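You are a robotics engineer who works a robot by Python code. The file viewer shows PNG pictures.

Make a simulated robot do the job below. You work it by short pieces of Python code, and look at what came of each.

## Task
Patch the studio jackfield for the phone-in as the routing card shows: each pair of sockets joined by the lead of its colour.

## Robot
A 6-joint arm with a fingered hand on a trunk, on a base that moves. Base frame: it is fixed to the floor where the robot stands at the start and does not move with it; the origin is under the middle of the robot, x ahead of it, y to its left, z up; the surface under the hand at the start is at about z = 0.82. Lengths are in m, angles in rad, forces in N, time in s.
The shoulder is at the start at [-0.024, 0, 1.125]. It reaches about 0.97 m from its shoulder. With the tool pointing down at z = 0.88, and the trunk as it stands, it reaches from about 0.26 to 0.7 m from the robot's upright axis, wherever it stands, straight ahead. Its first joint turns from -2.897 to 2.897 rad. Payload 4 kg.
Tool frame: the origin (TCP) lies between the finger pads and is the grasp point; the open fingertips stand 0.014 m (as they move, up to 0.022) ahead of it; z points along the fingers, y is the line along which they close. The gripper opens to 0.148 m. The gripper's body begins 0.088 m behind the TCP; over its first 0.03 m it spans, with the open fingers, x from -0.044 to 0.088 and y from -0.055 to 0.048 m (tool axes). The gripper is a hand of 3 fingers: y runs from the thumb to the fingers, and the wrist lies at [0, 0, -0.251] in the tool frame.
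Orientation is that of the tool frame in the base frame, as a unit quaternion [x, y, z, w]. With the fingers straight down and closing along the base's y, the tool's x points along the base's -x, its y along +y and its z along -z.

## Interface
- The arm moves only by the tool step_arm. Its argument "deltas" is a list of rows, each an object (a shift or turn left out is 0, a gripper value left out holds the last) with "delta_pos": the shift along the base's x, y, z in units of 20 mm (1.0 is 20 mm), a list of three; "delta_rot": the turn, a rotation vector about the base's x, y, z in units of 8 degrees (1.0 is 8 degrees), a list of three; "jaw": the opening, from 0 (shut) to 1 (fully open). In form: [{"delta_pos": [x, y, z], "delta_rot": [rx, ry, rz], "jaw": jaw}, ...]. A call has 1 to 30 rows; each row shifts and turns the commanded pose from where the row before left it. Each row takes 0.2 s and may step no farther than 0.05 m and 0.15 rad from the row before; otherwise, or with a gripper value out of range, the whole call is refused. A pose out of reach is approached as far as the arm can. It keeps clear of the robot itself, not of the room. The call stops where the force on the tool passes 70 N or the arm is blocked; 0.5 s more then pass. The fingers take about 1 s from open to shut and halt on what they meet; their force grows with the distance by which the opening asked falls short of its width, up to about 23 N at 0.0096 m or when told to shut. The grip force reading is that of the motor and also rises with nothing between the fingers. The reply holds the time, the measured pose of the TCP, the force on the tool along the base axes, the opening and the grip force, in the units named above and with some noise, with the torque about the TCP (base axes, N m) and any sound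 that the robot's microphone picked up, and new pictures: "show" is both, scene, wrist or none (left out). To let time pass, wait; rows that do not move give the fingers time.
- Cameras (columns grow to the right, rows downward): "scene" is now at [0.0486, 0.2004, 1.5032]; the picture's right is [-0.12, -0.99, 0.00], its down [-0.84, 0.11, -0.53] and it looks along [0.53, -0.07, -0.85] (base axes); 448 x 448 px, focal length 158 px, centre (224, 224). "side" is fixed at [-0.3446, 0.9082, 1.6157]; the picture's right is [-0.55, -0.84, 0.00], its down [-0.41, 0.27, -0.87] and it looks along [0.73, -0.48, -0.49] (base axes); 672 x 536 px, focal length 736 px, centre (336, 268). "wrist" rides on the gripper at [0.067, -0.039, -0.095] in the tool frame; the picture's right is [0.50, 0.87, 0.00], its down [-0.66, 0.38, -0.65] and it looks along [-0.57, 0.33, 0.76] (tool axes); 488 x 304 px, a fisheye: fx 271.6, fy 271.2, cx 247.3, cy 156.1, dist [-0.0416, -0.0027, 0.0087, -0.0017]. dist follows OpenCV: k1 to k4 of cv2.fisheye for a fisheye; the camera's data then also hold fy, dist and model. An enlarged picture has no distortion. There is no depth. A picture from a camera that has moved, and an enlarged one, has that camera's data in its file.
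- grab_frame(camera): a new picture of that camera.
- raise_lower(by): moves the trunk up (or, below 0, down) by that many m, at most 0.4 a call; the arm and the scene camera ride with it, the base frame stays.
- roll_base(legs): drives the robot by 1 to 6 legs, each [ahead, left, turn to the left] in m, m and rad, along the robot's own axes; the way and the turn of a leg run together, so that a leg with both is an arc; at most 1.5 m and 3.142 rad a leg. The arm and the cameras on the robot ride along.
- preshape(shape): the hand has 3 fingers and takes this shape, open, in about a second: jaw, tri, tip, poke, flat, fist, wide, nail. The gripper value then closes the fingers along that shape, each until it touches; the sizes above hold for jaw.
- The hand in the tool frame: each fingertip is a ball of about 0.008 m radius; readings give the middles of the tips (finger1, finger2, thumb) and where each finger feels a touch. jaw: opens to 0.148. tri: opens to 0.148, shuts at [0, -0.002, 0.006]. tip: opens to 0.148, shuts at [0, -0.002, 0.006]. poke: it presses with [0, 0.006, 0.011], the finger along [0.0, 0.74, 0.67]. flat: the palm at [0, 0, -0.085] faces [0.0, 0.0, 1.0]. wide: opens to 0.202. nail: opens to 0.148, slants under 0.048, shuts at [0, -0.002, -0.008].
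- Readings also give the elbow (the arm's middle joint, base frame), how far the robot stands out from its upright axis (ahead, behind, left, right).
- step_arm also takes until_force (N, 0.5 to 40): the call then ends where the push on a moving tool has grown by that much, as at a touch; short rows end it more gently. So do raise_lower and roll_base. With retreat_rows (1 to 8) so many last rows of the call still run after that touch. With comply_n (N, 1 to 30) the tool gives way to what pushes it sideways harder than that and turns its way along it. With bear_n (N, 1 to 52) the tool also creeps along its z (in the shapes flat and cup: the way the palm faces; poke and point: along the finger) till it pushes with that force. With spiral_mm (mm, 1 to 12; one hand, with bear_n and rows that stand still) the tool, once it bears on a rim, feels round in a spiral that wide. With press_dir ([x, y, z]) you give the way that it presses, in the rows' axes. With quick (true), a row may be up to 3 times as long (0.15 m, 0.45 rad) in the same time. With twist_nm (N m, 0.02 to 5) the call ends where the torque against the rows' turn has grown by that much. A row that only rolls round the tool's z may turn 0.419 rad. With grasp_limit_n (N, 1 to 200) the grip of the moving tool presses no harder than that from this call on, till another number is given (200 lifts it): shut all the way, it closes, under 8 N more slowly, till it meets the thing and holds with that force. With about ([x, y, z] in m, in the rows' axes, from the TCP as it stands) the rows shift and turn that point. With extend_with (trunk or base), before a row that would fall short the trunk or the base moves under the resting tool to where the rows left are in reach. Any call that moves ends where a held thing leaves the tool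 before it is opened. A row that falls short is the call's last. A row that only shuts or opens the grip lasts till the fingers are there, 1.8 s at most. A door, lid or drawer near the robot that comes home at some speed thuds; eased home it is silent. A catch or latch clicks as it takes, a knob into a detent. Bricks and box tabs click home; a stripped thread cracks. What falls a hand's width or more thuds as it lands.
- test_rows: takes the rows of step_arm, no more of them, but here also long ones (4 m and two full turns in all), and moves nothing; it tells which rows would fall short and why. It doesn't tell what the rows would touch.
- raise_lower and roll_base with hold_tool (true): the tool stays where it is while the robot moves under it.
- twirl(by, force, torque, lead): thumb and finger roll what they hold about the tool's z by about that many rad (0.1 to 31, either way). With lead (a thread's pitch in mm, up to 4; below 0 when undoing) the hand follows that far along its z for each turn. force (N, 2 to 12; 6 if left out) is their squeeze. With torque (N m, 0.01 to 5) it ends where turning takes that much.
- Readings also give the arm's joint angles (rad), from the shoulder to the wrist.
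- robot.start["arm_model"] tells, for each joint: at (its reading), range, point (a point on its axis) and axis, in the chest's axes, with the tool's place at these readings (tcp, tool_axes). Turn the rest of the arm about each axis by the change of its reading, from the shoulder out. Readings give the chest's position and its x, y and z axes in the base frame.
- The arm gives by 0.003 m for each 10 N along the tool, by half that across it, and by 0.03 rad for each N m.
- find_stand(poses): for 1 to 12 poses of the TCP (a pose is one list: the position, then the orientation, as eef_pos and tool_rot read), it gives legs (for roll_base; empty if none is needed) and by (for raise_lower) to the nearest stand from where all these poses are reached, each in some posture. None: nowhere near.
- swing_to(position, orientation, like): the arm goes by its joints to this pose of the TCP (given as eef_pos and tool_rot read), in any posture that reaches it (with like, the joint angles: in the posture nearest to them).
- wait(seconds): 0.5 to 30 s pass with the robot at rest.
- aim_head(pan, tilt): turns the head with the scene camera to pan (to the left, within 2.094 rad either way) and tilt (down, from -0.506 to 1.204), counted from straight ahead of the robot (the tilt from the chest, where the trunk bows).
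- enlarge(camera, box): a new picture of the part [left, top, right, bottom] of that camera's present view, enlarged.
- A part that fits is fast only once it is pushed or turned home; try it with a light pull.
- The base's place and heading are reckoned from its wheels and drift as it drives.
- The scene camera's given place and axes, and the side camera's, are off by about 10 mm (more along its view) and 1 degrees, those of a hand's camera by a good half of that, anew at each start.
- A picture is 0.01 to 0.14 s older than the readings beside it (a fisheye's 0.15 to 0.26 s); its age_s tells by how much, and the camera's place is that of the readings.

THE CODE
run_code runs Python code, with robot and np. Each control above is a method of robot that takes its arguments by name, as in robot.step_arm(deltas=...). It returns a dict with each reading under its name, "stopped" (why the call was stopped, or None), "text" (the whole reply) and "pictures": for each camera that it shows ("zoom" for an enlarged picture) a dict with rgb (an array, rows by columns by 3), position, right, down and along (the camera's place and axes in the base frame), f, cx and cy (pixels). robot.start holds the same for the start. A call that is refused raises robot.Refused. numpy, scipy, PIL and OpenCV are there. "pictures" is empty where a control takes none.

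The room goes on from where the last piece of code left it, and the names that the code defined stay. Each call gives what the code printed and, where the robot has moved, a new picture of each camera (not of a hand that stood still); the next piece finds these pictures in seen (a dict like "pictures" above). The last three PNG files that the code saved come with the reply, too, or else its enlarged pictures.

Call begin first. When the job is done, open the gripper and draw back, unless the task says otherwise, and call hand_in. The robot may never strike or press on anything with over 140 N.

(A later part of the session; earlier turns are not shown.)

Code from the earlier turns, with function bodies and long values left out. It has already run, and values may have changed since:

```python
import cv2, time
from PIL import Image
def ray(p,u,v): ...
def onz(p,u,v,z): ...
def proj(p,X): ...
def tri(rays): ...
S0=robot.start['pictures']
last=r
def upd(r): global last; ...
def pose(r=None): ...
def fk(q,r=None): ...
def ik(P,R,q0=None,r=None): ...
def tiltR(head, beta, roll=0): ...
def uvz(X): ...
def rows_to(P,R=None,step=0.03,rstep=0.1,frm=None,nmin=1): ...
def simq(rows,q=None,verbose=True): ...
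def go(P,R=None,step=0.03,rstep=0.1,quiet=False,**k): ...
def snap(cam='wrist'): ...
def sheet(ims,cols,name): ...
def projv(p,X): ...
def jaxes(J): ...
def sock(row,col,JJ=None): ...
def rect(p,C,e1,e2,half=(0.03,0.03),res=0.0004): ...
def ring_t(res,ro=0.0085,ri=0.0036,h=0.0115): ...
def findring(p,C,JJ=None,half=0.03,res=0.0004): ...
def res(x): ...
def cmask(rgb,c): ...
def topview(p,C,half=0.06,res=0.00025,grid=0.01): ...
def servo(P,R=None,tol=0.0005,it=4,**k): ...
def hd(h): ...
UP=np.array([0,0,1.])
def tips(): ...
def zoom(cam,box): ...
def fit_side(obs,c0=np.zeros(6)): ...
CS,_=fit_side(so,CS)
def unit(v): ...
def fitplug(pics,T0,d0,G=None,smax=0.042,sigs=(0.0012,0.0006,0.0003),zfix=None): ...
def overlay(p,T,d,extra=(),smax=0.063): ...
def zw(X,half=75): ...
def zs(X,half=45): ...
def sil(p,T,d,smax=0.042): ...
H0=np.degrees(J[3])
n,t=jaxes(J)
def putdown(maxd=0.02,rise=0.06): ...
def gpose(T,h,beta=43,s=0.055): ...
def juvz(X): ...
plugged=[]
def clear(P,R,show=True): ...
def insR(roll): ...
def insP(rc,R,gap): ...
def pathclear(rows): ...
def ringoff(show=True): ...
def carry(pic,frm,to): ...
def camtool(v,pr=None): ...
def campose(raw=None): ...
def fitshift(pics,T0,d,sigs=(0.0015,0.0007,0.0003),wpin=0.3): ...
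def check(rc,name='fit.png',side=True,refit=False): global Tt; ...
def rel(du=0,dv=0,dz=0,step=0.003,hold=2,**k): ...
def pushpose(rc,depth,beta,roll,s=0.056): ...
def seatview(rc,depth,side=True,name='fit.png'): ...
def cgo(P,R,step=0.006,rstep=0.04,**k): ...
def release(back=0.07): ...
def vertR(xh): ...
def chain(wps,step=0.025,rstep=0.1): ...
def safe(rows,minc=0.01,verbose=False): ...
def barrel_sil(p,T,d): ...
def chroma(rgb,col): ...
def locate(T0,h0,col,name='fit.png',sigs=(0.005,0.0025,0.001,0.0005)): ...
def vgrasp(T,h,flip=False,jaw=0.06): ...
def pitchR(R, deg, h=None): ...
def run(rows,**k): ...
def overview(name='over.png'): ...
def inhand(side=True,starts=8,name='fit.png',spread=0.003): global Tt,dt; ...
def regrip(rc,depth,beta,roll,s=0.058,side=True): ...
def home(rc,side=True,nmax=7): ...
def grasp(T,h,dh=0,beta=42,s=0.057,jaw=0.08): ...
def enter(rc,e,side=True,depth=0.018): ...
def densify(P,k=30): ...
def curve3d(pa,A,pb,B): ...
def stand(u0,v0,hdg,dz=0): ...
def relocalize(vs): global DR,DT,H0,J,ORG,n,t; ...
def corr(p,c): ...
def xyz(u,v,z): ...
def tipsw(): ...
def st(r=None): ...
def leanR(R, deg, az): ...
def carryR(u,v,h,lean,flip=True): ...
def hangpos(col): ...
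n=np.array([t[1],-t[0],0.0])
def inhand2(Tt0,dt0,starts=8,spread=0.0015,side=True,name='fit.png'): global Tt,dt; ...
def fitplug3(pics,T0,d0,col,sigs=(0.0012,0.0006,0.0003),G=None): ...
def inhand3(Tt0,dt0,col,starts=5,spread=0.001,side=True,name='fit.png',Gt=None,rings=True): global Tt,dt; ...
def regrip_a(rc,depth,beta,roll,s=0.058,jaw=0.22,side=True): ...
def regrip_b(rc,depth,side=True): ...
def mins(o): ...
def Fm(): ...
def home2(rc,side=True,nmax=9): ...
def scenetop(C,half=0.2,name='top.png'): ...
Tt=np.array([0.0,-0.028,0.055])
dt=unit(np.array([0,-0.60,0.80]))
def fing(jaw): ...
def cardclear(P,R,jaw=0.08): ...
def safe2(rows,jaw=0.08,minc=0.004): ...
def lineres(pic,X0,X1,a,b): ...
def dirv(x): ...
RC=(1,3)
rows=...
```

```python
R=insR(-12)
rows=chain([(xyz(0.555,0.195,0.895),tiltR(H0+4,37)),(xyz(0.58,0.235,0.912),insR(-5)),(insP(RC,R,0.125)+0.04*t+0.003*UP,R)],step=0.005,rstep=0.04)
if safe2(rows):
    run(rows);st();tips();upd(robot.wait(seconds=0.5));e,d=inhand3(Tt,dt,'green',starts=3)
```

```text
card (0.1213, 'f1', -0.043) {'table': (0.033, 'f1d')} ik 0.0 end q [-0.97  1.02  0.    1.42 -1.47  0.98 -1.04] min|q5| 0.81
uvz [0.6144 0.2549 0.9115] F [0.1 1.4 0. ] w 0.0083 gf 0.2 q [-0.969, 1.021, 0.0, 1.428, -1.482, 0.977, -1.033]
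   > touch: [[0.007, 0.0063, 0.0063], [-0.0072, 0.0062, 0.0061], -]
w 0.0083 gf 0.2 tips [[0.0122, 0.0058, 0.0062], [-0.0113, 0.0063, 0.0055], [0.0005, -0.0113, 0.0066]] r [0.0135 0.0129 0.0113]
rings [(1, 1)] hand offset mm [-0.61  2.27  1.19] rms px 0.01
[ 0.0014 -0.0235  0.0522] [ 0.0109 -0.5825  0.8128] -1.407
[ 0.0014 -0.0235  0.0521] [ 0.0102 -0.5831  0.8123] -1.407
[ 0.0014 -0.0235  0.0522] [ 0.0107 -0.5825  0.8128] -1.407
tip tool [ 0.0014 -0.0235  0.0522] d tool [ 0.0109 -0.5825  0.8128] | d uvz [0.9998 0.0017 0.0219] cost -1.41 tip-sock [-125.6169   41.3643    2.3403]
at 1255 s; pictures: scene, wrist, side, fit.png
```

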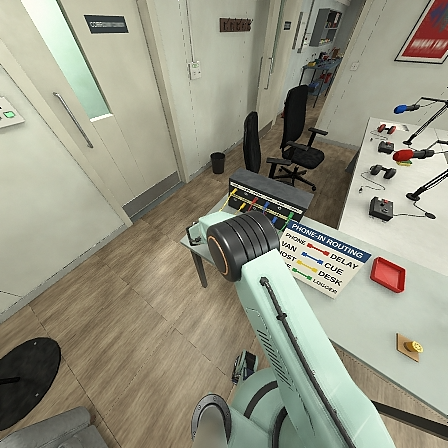

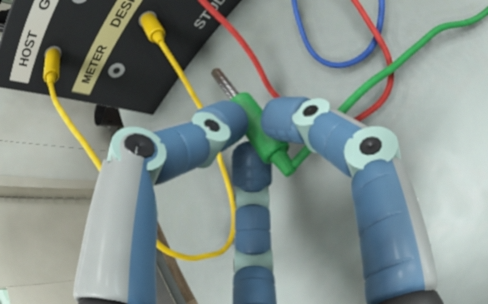

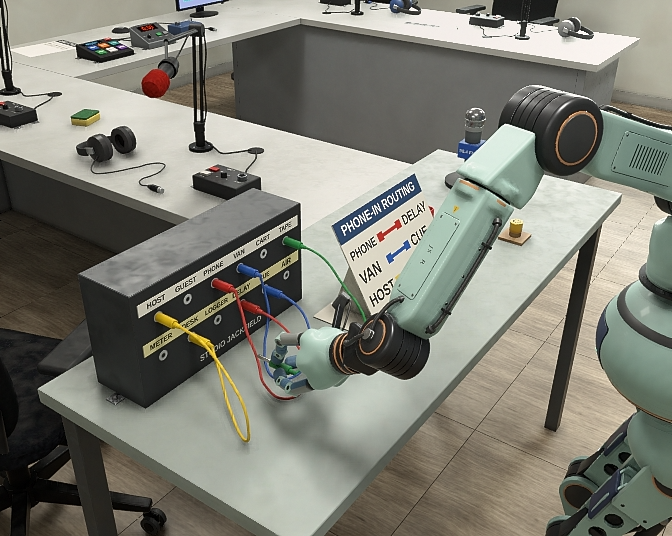

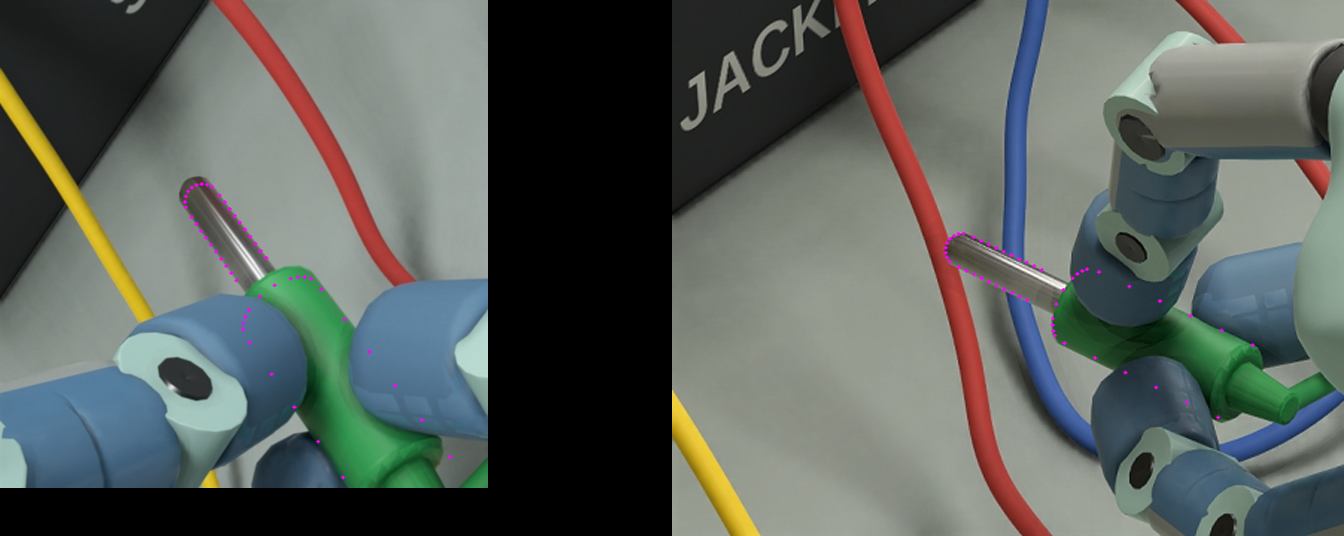

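```python
Tt=np.array([0.0017,-0.0243,0.053]);dt=unit(np.array([0.005,-0.57,0.82]))
ROLL=-38;R=insR(ROLL)
rows=chain([(insP(RC,R,0.115)+0.038*t,R),(insP(RC,R,0.055)+0.033*t,R)],step=0.004,rstep=0.04)
if safe2(rows):
    run(rows+[{},{}],until_force=4);st();tips()
    za=corr(zoom('side',[180,270,330,390]),CS);Image.fromarray(za['rgb']).save('z.png')
```

```text
card (0.1935, 'f1', -0.043) {(1, 2): (0.029, 'tht')} ik 0.0 end q [-0.91  1.29  0.    0.9  -1.32  1.23 -1.74] min|q5| 1.0
uvz [0.6811 0.2506 0.9064] F [ 0.2 -0.4 -0.1] w 0.0081 gf 0.0 q [-0.911, 1.283, 0.0, 0.913, -1.326, 1.236, -1.724]
   > touch: [[0.0073, 0.0072, 0.0051], [-0.0072, 0.0064, 0.0063], -]
w 0.0081 gf 0.0 tips [[0.0117, 0.0066, 0.0063], [-0.0115, 0.0074, 0.005], [0.0005, -0.0113, 0.0066]] r [0.0134 0.0137 0.0113]
at 1262 s; pictures: scene, wrist, side, z.png
```

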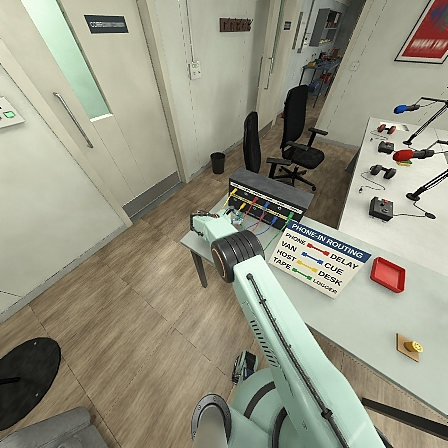

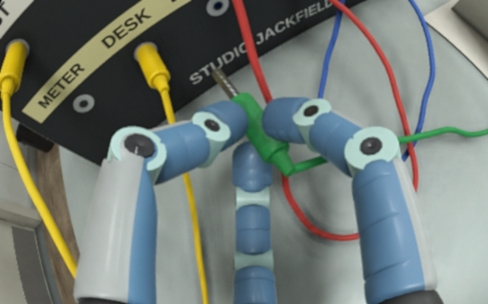

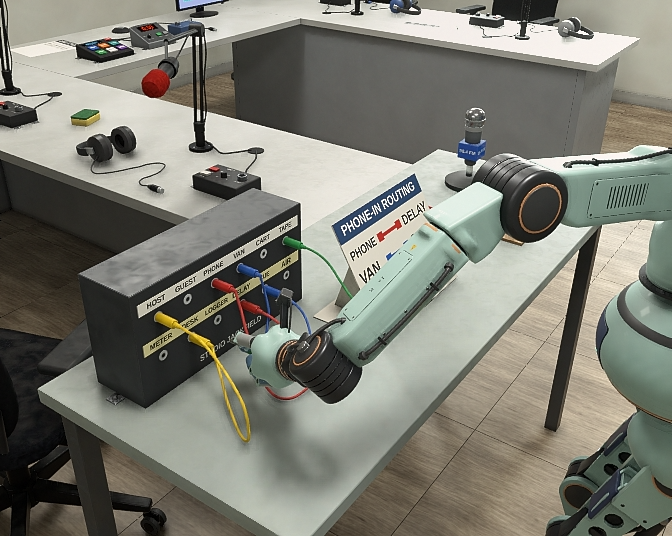

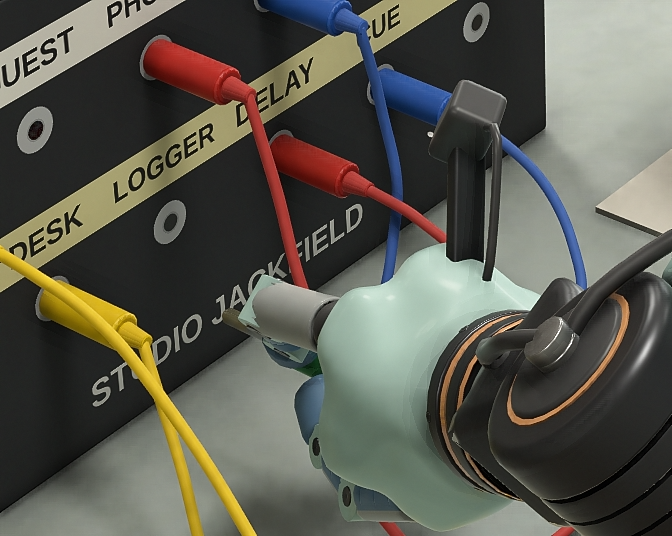

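```python
rows=chain([(insP(RC,R,0.053)+0.043*t,R),(insP(RC,R,0.036)+0.042*t,R),(insP(RC,R,0.022)+0.02*t,R),(insP(RC,R,0.013),R)],step=0.003,rstep=0.04)
if safe2(rows,minc=0.002):
    run(rows+[{},{}],until_force=3);st();tips();upd(robot.wait(seconds=0.5));e,d=inhand3(Tt,dt,'green',starts=3)
```

```text
card (0.1627, 'f1', -0.043) {(1, 2): (0.01, 'tht'), (0, 1): (0.034, 'thk'), (1, 4): (0.039, 'f1d'), (0, 3): (0.031, 'thk')} ik 0.0 end q [-0.83  1.26  0.    0.95 -1.37  1.17 -1.73] min|q5| 1.17
uvz [0.722  0.2176 0.9037] F [-0.1 -0.2  0.1] w 0.0081 gf 0.1 q [-0.833, 1.264, 0.0, 0.946, -1.367, 1.169, -1.737]
   > touch: [[0.0069, 0.0072, 0.006], [-0.0062, 0.0072, 0.0063], -]
w 0.0081 gf 0.1 tips [[0.0117, 0.0066, 0.0063], [-0.0115, 0.0074, 0.005], [0.0005, -0.0113, 0.0066]] r [0.0134 0.0137 0.0113]
rings [(0, 2), (1, 1), (1, 3)] hand offset mm [-2.02  0.88  0.44] rms px 0.26
[ 0.0009 -0.024   0.0557] [ 0.0145 -0.6045  0.7965] -1.064
[ 0.0009 -0.024   0.0556] [ 0.0131 -0.6047  0.7963] -1.066
[ 0.0007 -0.0239  0.0562] [ 0.0055 -0.5979  0.8015] -1.109
tip tool [ 0.0007 -0.0239  0.0562] d tool [ 0.0055 -0.5979  0.8015] | d uvz [0.9996 0.019  0.0207] cost -1.11 tip-sock [-14.2485  -0.4754  -4.1239]
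at 1269 s; pictures: scene, wrist, side, fit.png
```

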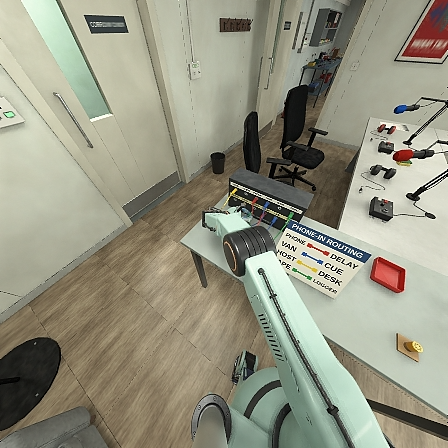

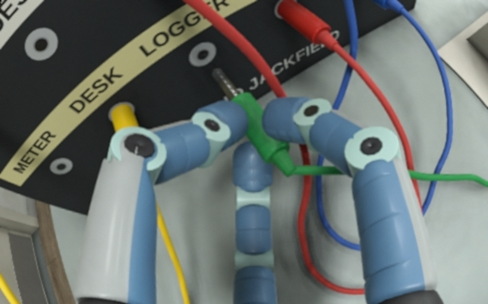

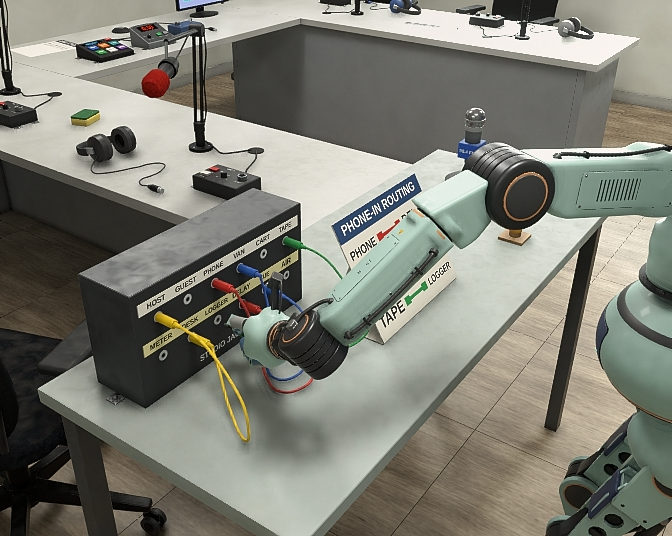

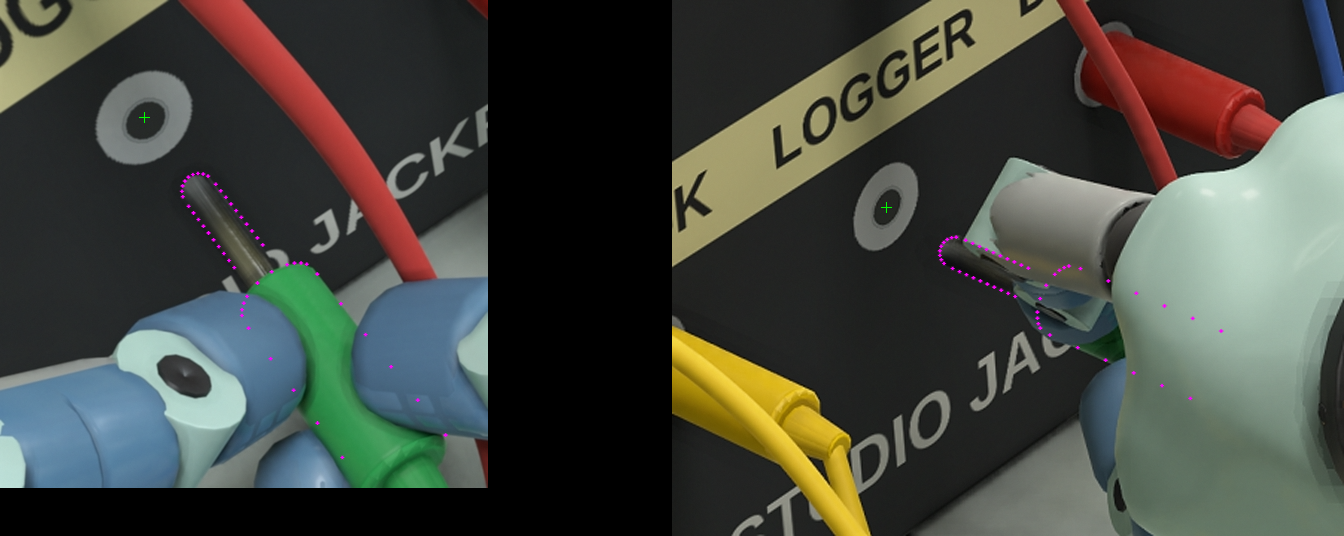

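```python
rel(0.008,0.0005,0.0037,step=0.002,until_force=3);upd(robot.wait(seconds=0.5));st();e,d=inhand3(Tt,dt,'green',starts=4,Gt=[0,0.0075,0.007])
```

```text
uvz [0.7298 0.2186 0.9085] F [-0.4  0.3 -0.1] w 0.0082 gf 0.1 q [-0.826, 1.271, 0.0, 0.915, -1.36, 1.169, -1.763]
   > touch: [[0.007, 0.0071, 0.006], [-0.0072, 0.0061, 0.006], -]
rings [(0, 2), (1, 1), (1, 3)] hand offset mm [-2.91  1.02 -0.14] rms px 0.3
[ 0.0013 -0.0233  0.0597] [ 0.0114 -0.527   0.8498] -1.07
[ 0.0013 -0.0218  0.0571] [ 0.0135 -0.5306  0.8475] -1.037
[ 0.001  -0.0241  0.056 ] [ 0.0065 -0.5916  0.8062] -1.036
[ 0.0013 -0.0233  0.0597] [ 0.0116 -0.5276  0.8494] -1.07
tip tool [ 0.0013 -0.0233  0.0597] d tool [ 0.0116 -0.5276  0.8494] | d uvz [ 0.9983 -0.041  -0.0404] cost -1.07 tip-sock [-5.1093 -0.9989 -1.7029]
at 1271 s; pictures: scene, wrist, side, fit.png
```

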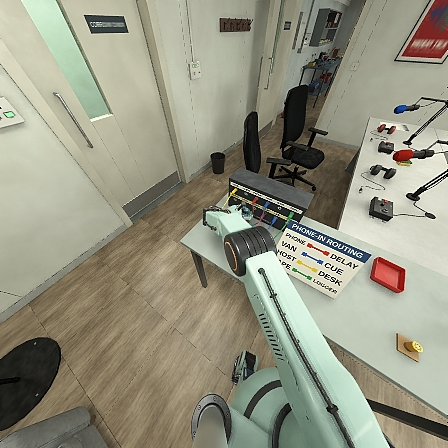

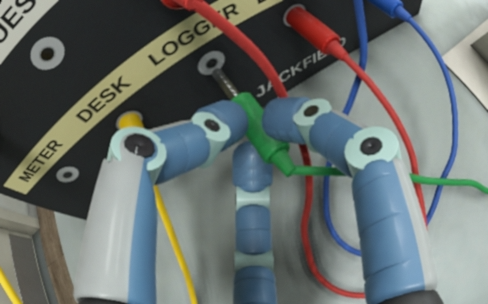

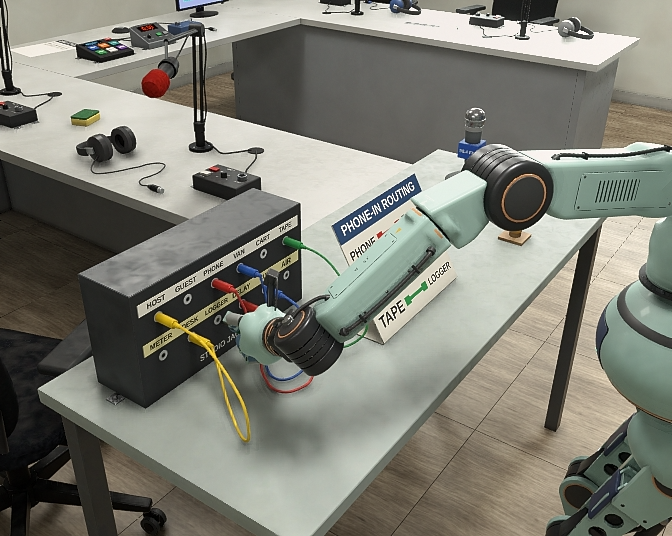

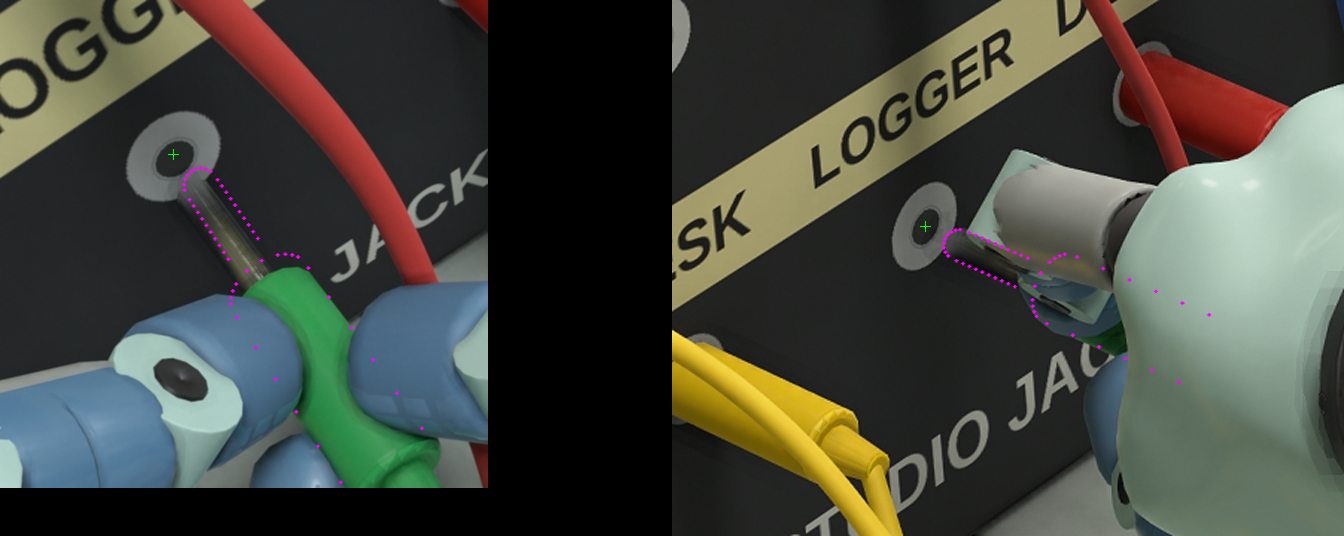

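```python
Tt=np.array([0.0012,-0.0242,0.055]);dt=unit(np.array([0.005,-0.585,0.81]))
e,dl=check(RC);E=uvz(e)
rel(-0.004-E[0],-E[1],-E[2],step=0.0015,until_force=2.5);upd(robot.wait(seconds=0.5));st();e,dl=check(RC)
```

```text
rings [(0, 2), (1, 1), (1, 3)] hand offset mm [-2.9   1.01 -0.15] rms px 0.3
tip-socket mm [-8.4  1.2  0.9] d [1.    0.007 0.01 ]
uvz [0.7353 0.2184 0.9071] F [-0.5  0.3 -0.3] w 0.0081 gf 0.2 q [-0.819, 1.278, 0.0, 0.901, -1.36, 1.166, -1.772]
   > touch: [[0.0064, 0.007, 0.0054], [-0.0071, 0.0064, 0.0067], -]
rings [(0, 2), (1, 1), (1, 3)] hand offset mm [-2.52  1.04 -0.95] rms px 0.21
tip-socket mm [-3.7 -0.5  0.3] d [1.    0.008 0.01 ]
at 1274 s; pictures: scene, wrist, side, fit.png
```

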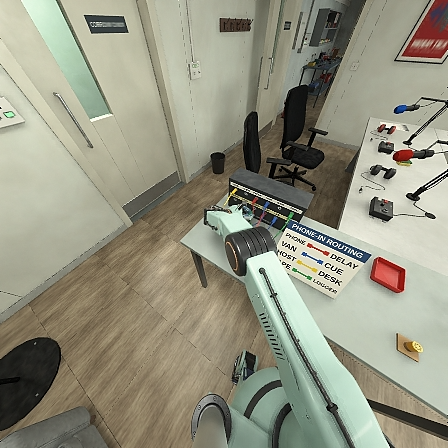

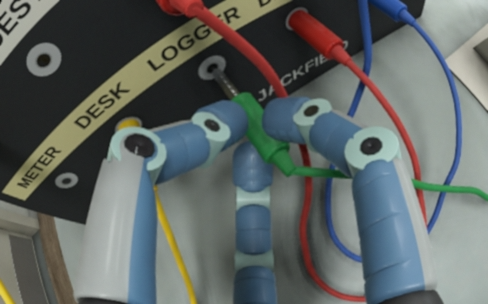

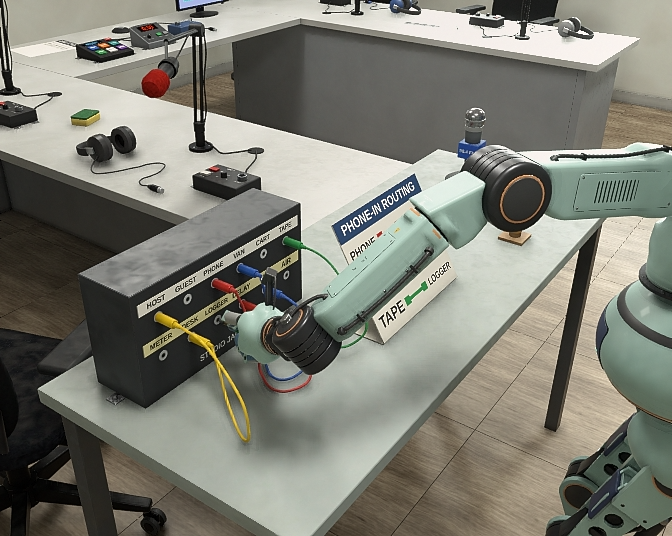

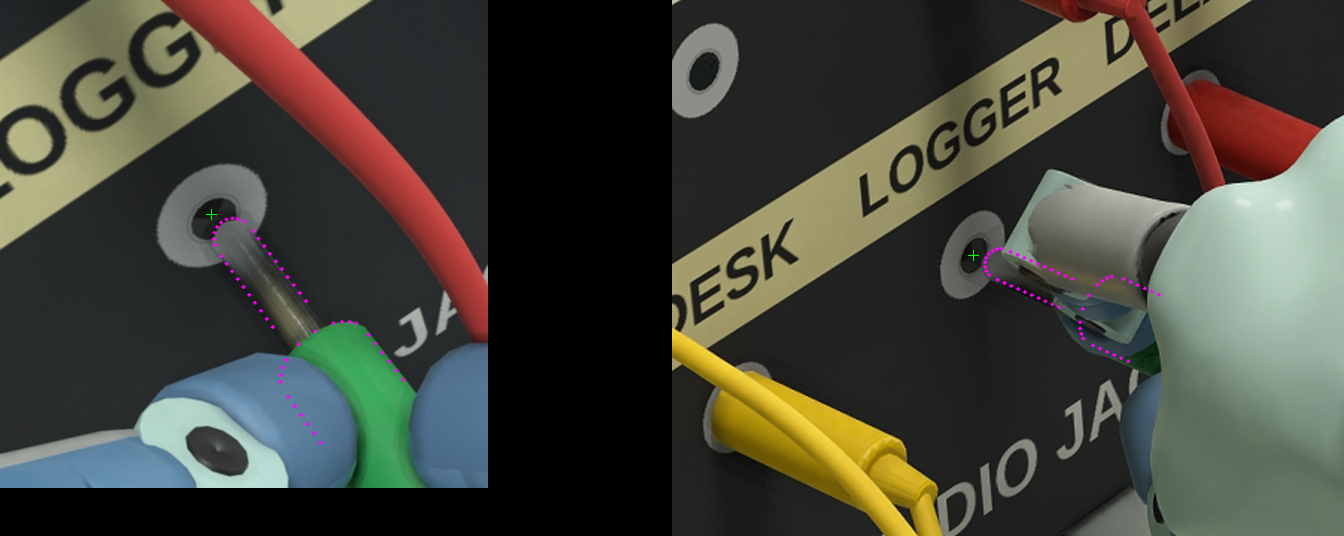

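```python
rel(0.012,0.0006,0,step=0.001,until_force=2.5);st();tips();e,dl=check(RC);E=uvz(e)
if not last['stopped'] and E[0]>0.005:
    rel(0.0185-E[0],0.0005,0,step=0.001,until_force=5.5);st();tips();e,dl=check(RC)
```

```text
uvz [0.7471 0.2168 0.9078] F [-0.6 -0.2 -0.4] w 0.0082 gf 0.0 q [-0.805, 1.304, 0.0, 0.838, -1.353, 1.162, -1.813]
   > touch: [[0.0066, 0.0068, 0.0061], [-0.0072, 0.007, 0.0062], -]
w 0.0082 gf 0.0 tips [[0.0117, 0.0066, 0.0063], [-0.0115, 0.0074, 0.005], [0.0005, -0.0113, 0.0066]] r [0.0134 0.0137 0.0113]
rings [(0, 2), (1, 1)] hand offset mm [-4.25  0.44  0.93] rms px 0.09
tip-socket mm [8.6 0.  0.3] d [1.    0.007 0.01 ]
uvz [0.7564 0.2187 0.9088] F [-3.7 -1.   0.3] w 0.0086 gf 0.0 q [-0.794, 1.328, 0.0, 0.782, -1.34, 1.162, -1.848]
   > touch: [[0.0069, 0.0077, 0.0055], [-0.0064, 0.0073, 0.0064], -]
w 0.0086 gf 0.0 tips [[0.0117, 0.0066, 0.0063], [-0.0115, 0.0074, 0.005], [0.0005, -0.0113, 0.0066]] r [0.0134 0.0137 0.0113]
rings [(0, 2), (1, 1)] hand offset mm [-2.57  0.16 -0.37] rms px 0.04
tip-socket mm [16.8  0.4  0.2] d [1.    0.006 0.01 ]
at 1281 s; pictures: scene, wrist, side, fit.png
```

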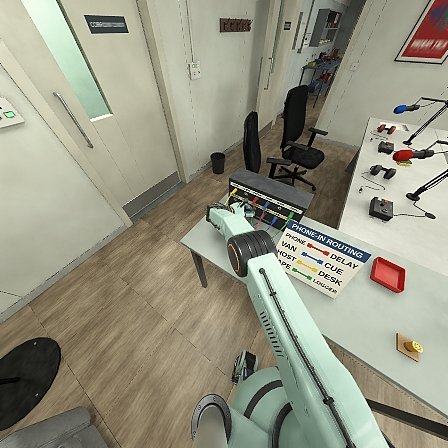

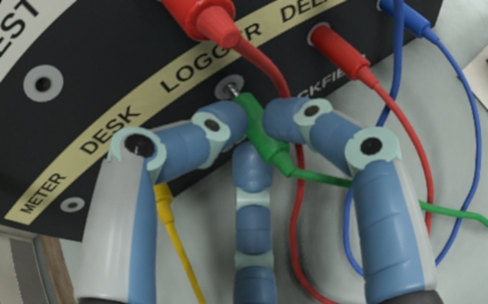

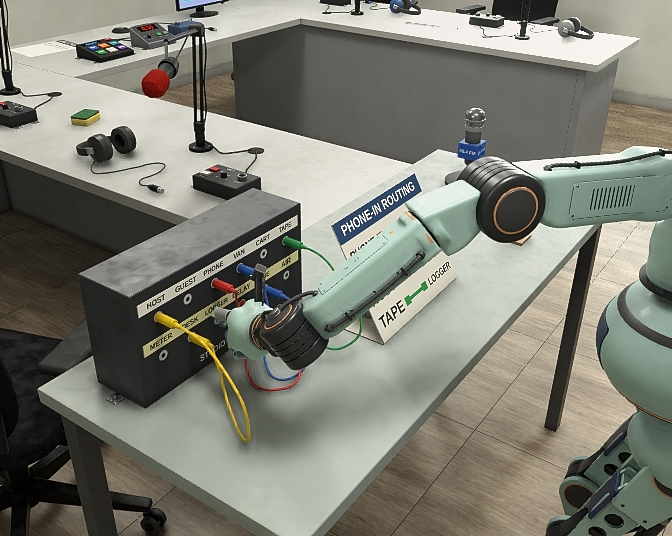

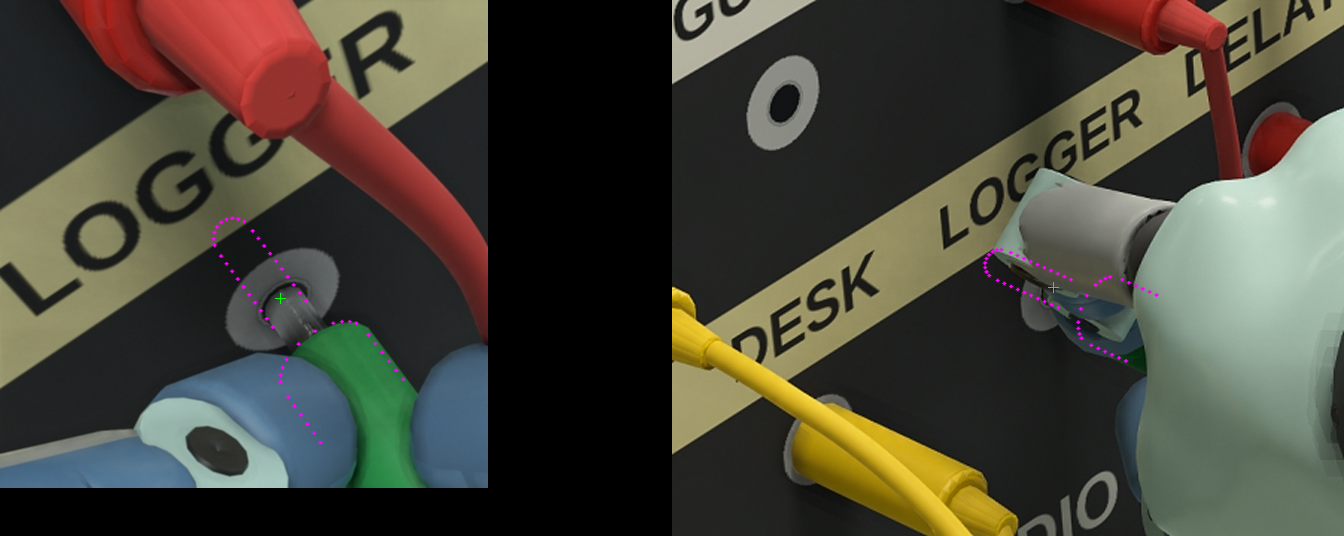

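```python
ROLL=-41
print(ik(*pushpose(RC,0.038,32,ROLL,0.058)),mins(clear(*pushpose(RC,0.034,32,ROLL,0.058),False)))
regrip_a(RC,0.0168,32,ROLL,jaw=0.205)
```

```text
(array([-0.7781,  1.3714,  0.    ,  0.7476, -1.4195,  1.1602, -1.8524]), np.float64(2.4871749241532522e-08)) {'box': (0.01, 'tht'), (1, 2): (0.018, 'palm'), (1, 4): (0.027, 'f1d'), (0, 3): (0.016, 'palm')}
rings [(0, 2)] hand offset mm [-1.34  2.04 -0.28] rms px 0.0
{'table': (0.04, 'f2k'), 'card': (0.146, 'f1k'), 'box': (0.027, 'tht'), (1, 5): (0.087, 'f1k'), (1, 2): (0.027, 'f2k'), (0, 1): (0.059, 'palm'), (0, 4): (0.042, 'f1k'), (1, 4): (0.027, 'f1d'), (0, 3): (0.029, 'cam'), (0, 6): (0.151, 'f1k')}
rings [(0, 2), (1, 1)] hand offset mm [-2.06  0.3   0.99] rms px 0.17
err [-2.1901 -2.3666 -0.2207]
uvz [0.7515 0.2114 0.9008] F [-0.   0.1  0.1] w 0.031 gf 0.0 q [-0.798, 1.316, 0.0, 0.878, -1.445, 1.161, -1.77]
rings [(0, 2)] hand offset mm [-1.43  1.69 -1.24] rms px 0.0
at 1286 s; pictures: scene, wrist, side, fit.png
```

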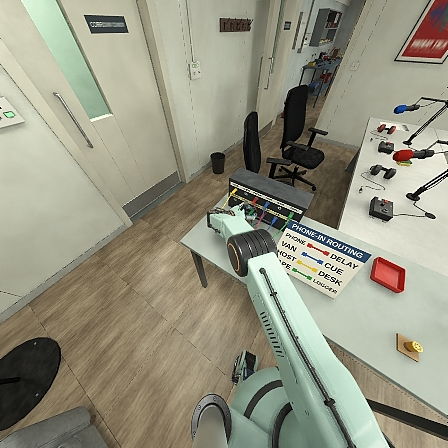

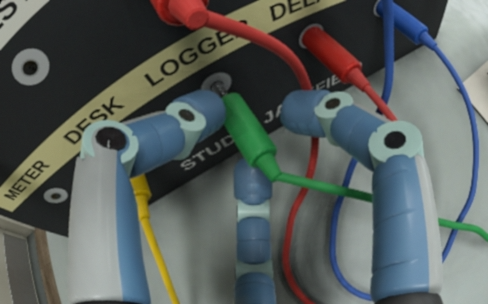

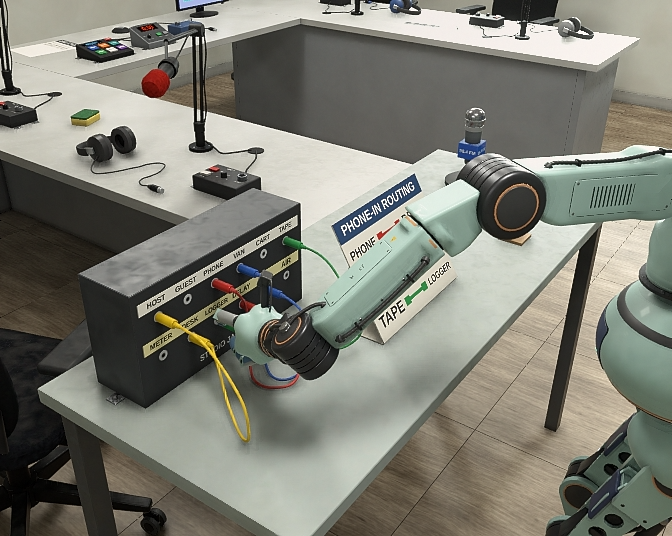

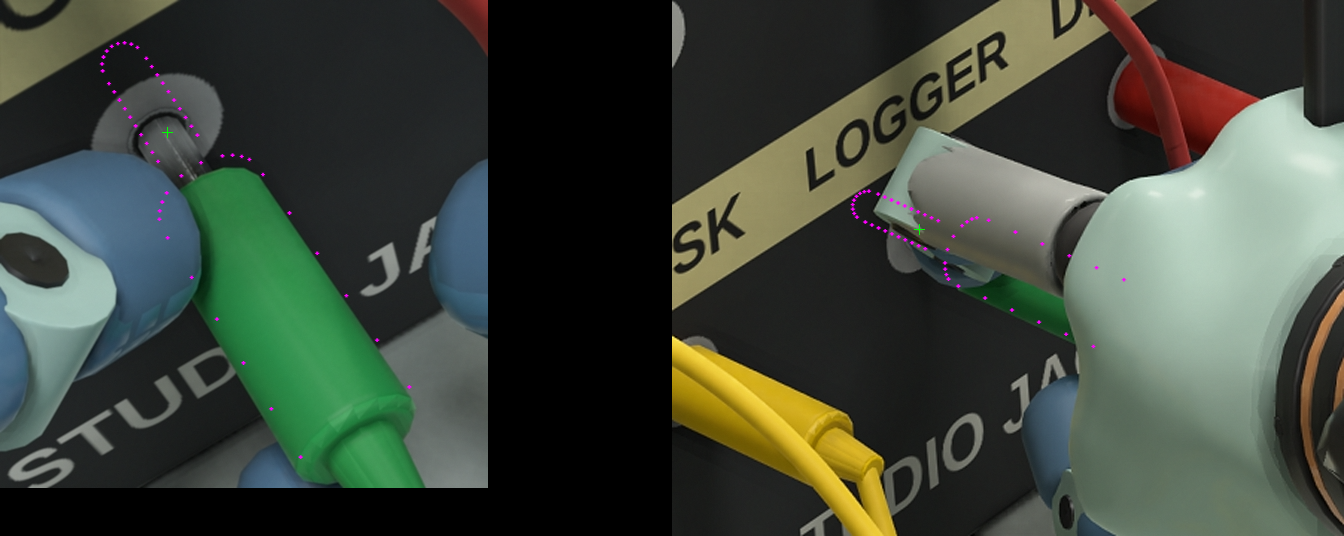

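```python
rel(-0.001,-0.0004,-0.0008)
regrip_b(RC,0.0157)
if last['grip_force']>5: print(home2(RC))
```

```text
uvz [0.753  0.2116 0.9009] F [-0.6  1.2  1.4] w 0.0202 gf 7.8 q [-0.798, 1.318, 0.0, 0.876, -1.447, 1.161, -1.768]
   > touch: [[0.0069, 0.0038, 0.0023], [-0.0065, 0.0055, 0.0031], [-0.0001, -0.0111, 0.0075]]
   > stopped in row 1: the held thing left the tool; the commanded pose is now the measured one
w 0.0202 gf 7.8 tips [[0.0118, 0.0068, 0.0037], [-0.0119, 0.0071, 0.004], [0.0, -0.0158, 0.0055]] r [0.0136 0.0139 0.0158]
rings [(0, 2), (1, 1)] hand offset mm [-3.3   0.81 -0.6 ] rms px 0.08
uvz [0.7542 0.2135 0.9014] F [-3.1  1.1  1.6] w 0.0181 gf 23.3 q [-0.796, 1.323, 0.0, 0.862, -1.447, 1.159, -1.777]
   > touch: [[0.0073, 0.0051, 0.0023], [-0.0073, 0.005, 0.0026], [0.0003, -0.0091, 0.0059]]
uvz [0.7576 0.2138 0.9025] F [-5.9  1.3  1.6] w 0.0185 gf 23.5 q [-0.792, 1.332, 0.0, 0.84, -1.44, 1.159, -1.792]
   > touch: [[0.0073, 0.005, 0.0033], [-0.0062, 0.0055, 0.0033], [-0.0007, -0.0093, 0.0058]]
uvz [0.7593 0.2138 0.9019] F [-10.2   0.9   1.9] w 0.0188 gf 22.7 q [-0.791, 1.337, 0.0, 0.829, -1.44, 1.157, -1.799]
   > touch: [[0.0078, 0.005, 0.0036], [-0.0069, 0.0054, 0.0032], [0.0002, -0.0094, 0.0056]]
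uvz [0.7628 0.2145 0.9024] F [-10.8   0.8   4.4] w 0.0193 gf 23.4 q [-0.787, 1.351, 0.0, 0.803, -1.436, 1.157, -1.813]
   > touch: [[0.0069, 0.0051, 0.0022], [-0.0063, 0.0056, 0.0031], [-0.0007, -0.0094, 0.0054]]
uvz [0.7674 0.2135 0.9021] F [-9.8  1.4  2.6] w 0.0193 gf 23.1 q [-0.782, 1.356, 0.0, 0.782, -1.431, 1.154, -1.829]
   > touch: [[0.007, 0.0049, 0.002], [-0.0068, 0.0064, 0.0028], [0.0, -0.0093, 0.0062]]
uvz [0.7707 0.2139 0.9039] F [-12.6   1.6   0.3] w 0.0193 gf 22.7 q [-0.777, 1.361, 0.0, 0.768, -1.428, 1.15, -1.841]
   > touch: [[0.0069, 0.0047, 0.0023], [-0.0077, 0.0065, 0.0027], [0.0, -0.0084, 0.0062]]
   > heard: snap
after snap [-15.9  -0.3   2.1]
pull [3.8 3.8 1.2] after 6
uvz [0.7699 0.2131 0.9036] F [-5.7  1.1  0.5] w 0.0194 gf 23.3 q [-0.778, 1.358, 0.0, 0.775, -1.429, 1.152, -1.836]
   > touch: [[0.0072, 0.005, 0.0021], [-0.0064, 0.006, 0.0028], [0.0008, -0.0077, 0.0059]]
rings [(0, 2), (1, 1)] hand offset mm [-3.09  1.63  0.75] rms px 0.11
True
at 1309 s; pictures: scene, wrist, side, fit.png
```

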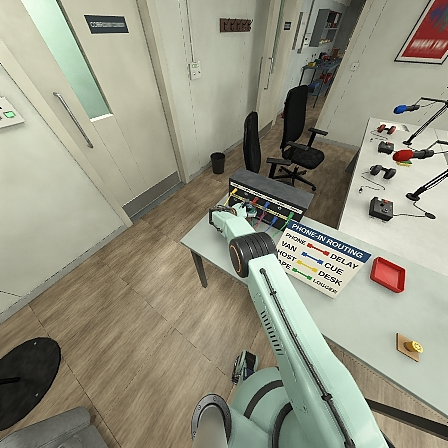

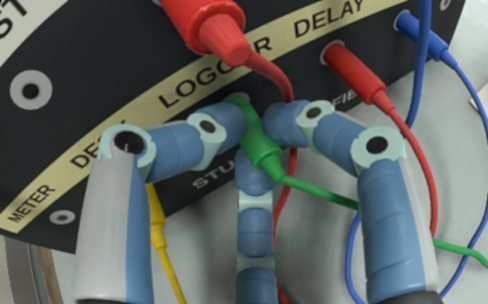

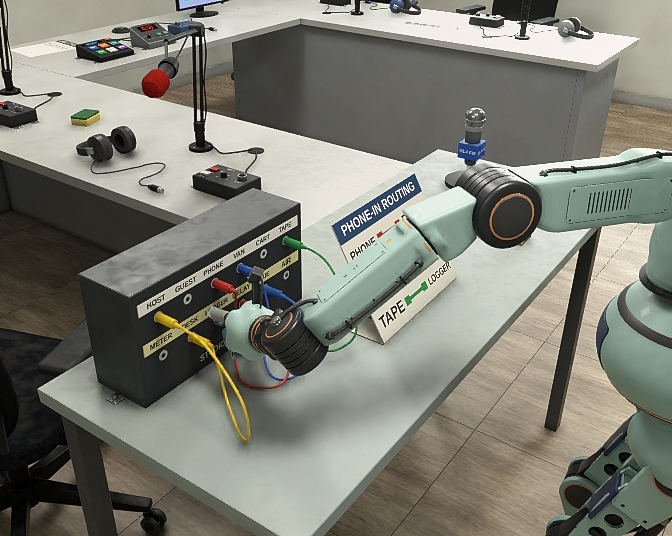

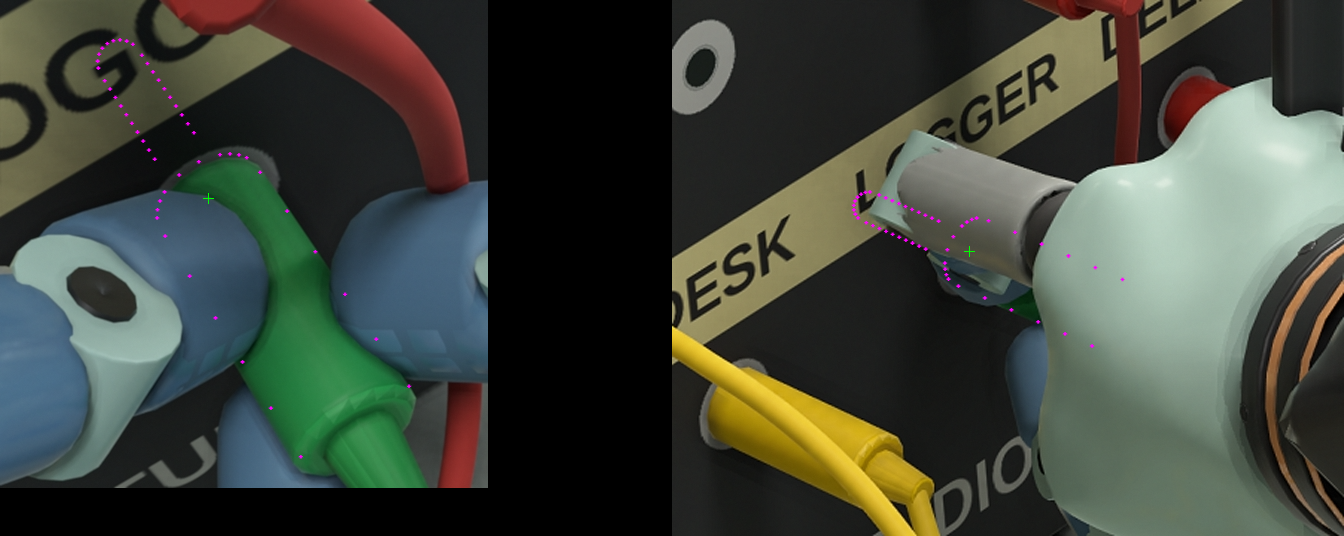

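```python
upd(robot.step_arm(deltas=[{'jaw':0.205},{},{}]))
p,Rr=pose()
rows=chain([(p-0.02*n+0.004*t+0.005*UP,Rr),(p-0.05*n+0.012*t+0.022*UP,Rr),(p-0.085*n+0.018*t+0.05*UP,Rr)],step=0.004)
if safe2(rows,0.21):
    run(rows,until_force=3);st();plugged.append(RC);seatview(RC,0.030)
```

```text
card (0.1605, 'f1', -0.043) {'box': (0.011, 'tht'), (1, 2): (0.017, 'f2k'), (0, 4): (0.035, 'f1k'), (1, 4): (0.029, 'f1d'), (0, 3): (0.017, 'palm')} ik 0.0 end q [-0.9   1.15  0.    1.1  -1.41  1.24 -1.7 ] min|q5| 1.16
uvz [0.6891 0.2314 0.9507] F [1.2 0.7 0.2] w 0.0309 gf 0.1 q [-0.899, 1.159, 0.0, 1.08, -1.407, 1.234, -1.709]
rings [(0, 2)] hand offset mm [0.17 1.42 0.88] rms px 0.0
at 1317 s; pictures: scene, wrist, side, fit.png
```

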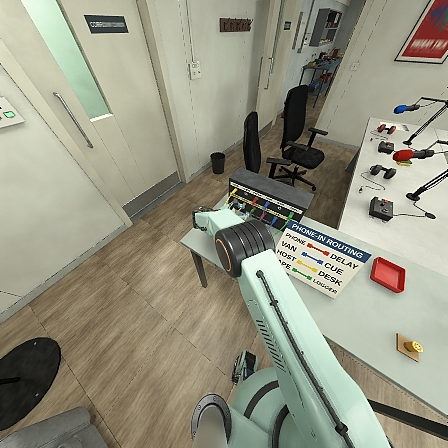

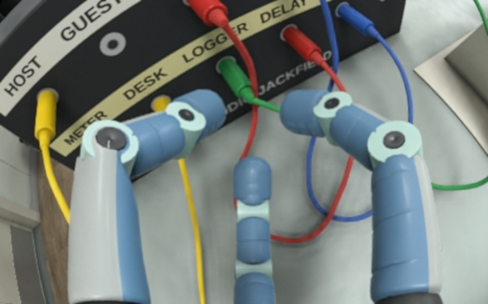

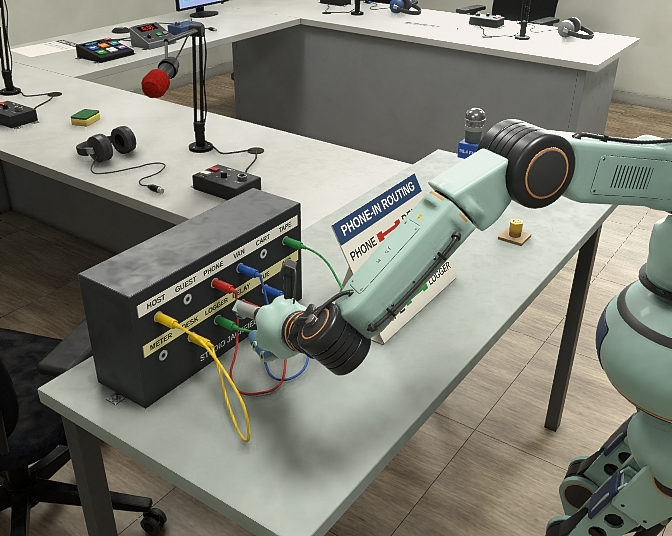

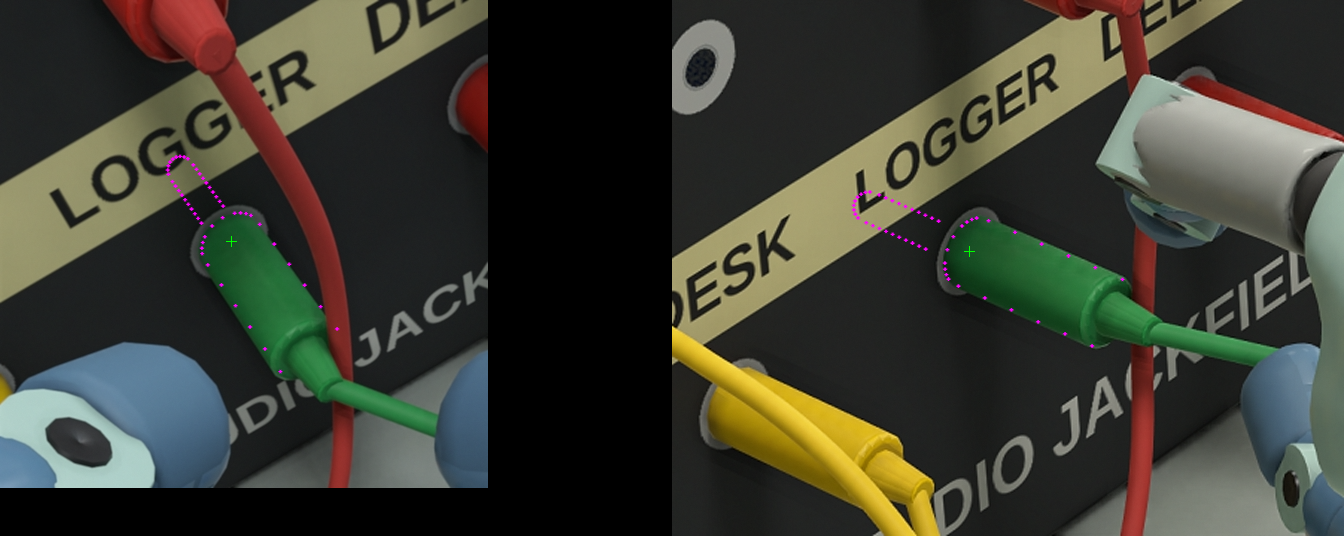

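```python
p,Rr=pose()
rows=chain([(xyz(0.63,0.23,1.03),Rr),(xyz(0.56,0.16,1.12),tiltR(H0,55,-10)),(xyz(0.47,0.0,1.20),tiltR(H0,70,0)),(xyz(0.47,-0.12,1.22),tiltR(H0,75,0))],step=0.015,rstep=0.09)
if safe2(rows,0.21):
    run(rows);upd(robot.step_arm(deltas=[{'jaw':1.0},{},{}]));upd(robot.wait(seconds=3));st()
    ims=[]
    for rc in [(0,1),(1,2),(0,3),(1,4),(0,4),(1,5),(0,6),(1,3)]:
        Tq=sock(*rc)+0.030*n;q_=zs(Tq-0.045*n,30)
        ims.append(cv2.resize(np.array(overlay(q_,Tq,n,[],0.066)),(420,335)))
    Image.fromarray(np.vstack([np.hstack(ims[:4]),np.hstack(ims[4:])])).save('all8.png')
    Image.fromarray(zoom('side',[70,160,480,488])['rgb']).resize((1100,878)).save('final.png')
    now=robot.grab_frame(camera='side')['pictures']['side']['rgb']
    Image.fromarray(((now.astype(float)+S0['side']['rgb'])/2).astype(np.uint8)).resize((1008,804)).save('blend.png')
```

```text
card (0.1709, 'f1', -0.043) {(0, 3): (0.032, 'tht')} ik 0.0 end q [-0.34 -0.34  0.    2.13 -0.17  1.04 -2.6 ] min|q5| 0.94
uvz [ 0.4686 -0.1212  1.222 ] F [-0.   0.1 -0. ] w 0.147 gf 0.1 q [-0.346, -0.347, 0.0, 2.131, -0.175, 1.042, -2.597]
at 1331 s; pictures: scene, wrist, side, all8.png, final.png, blend.png
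```

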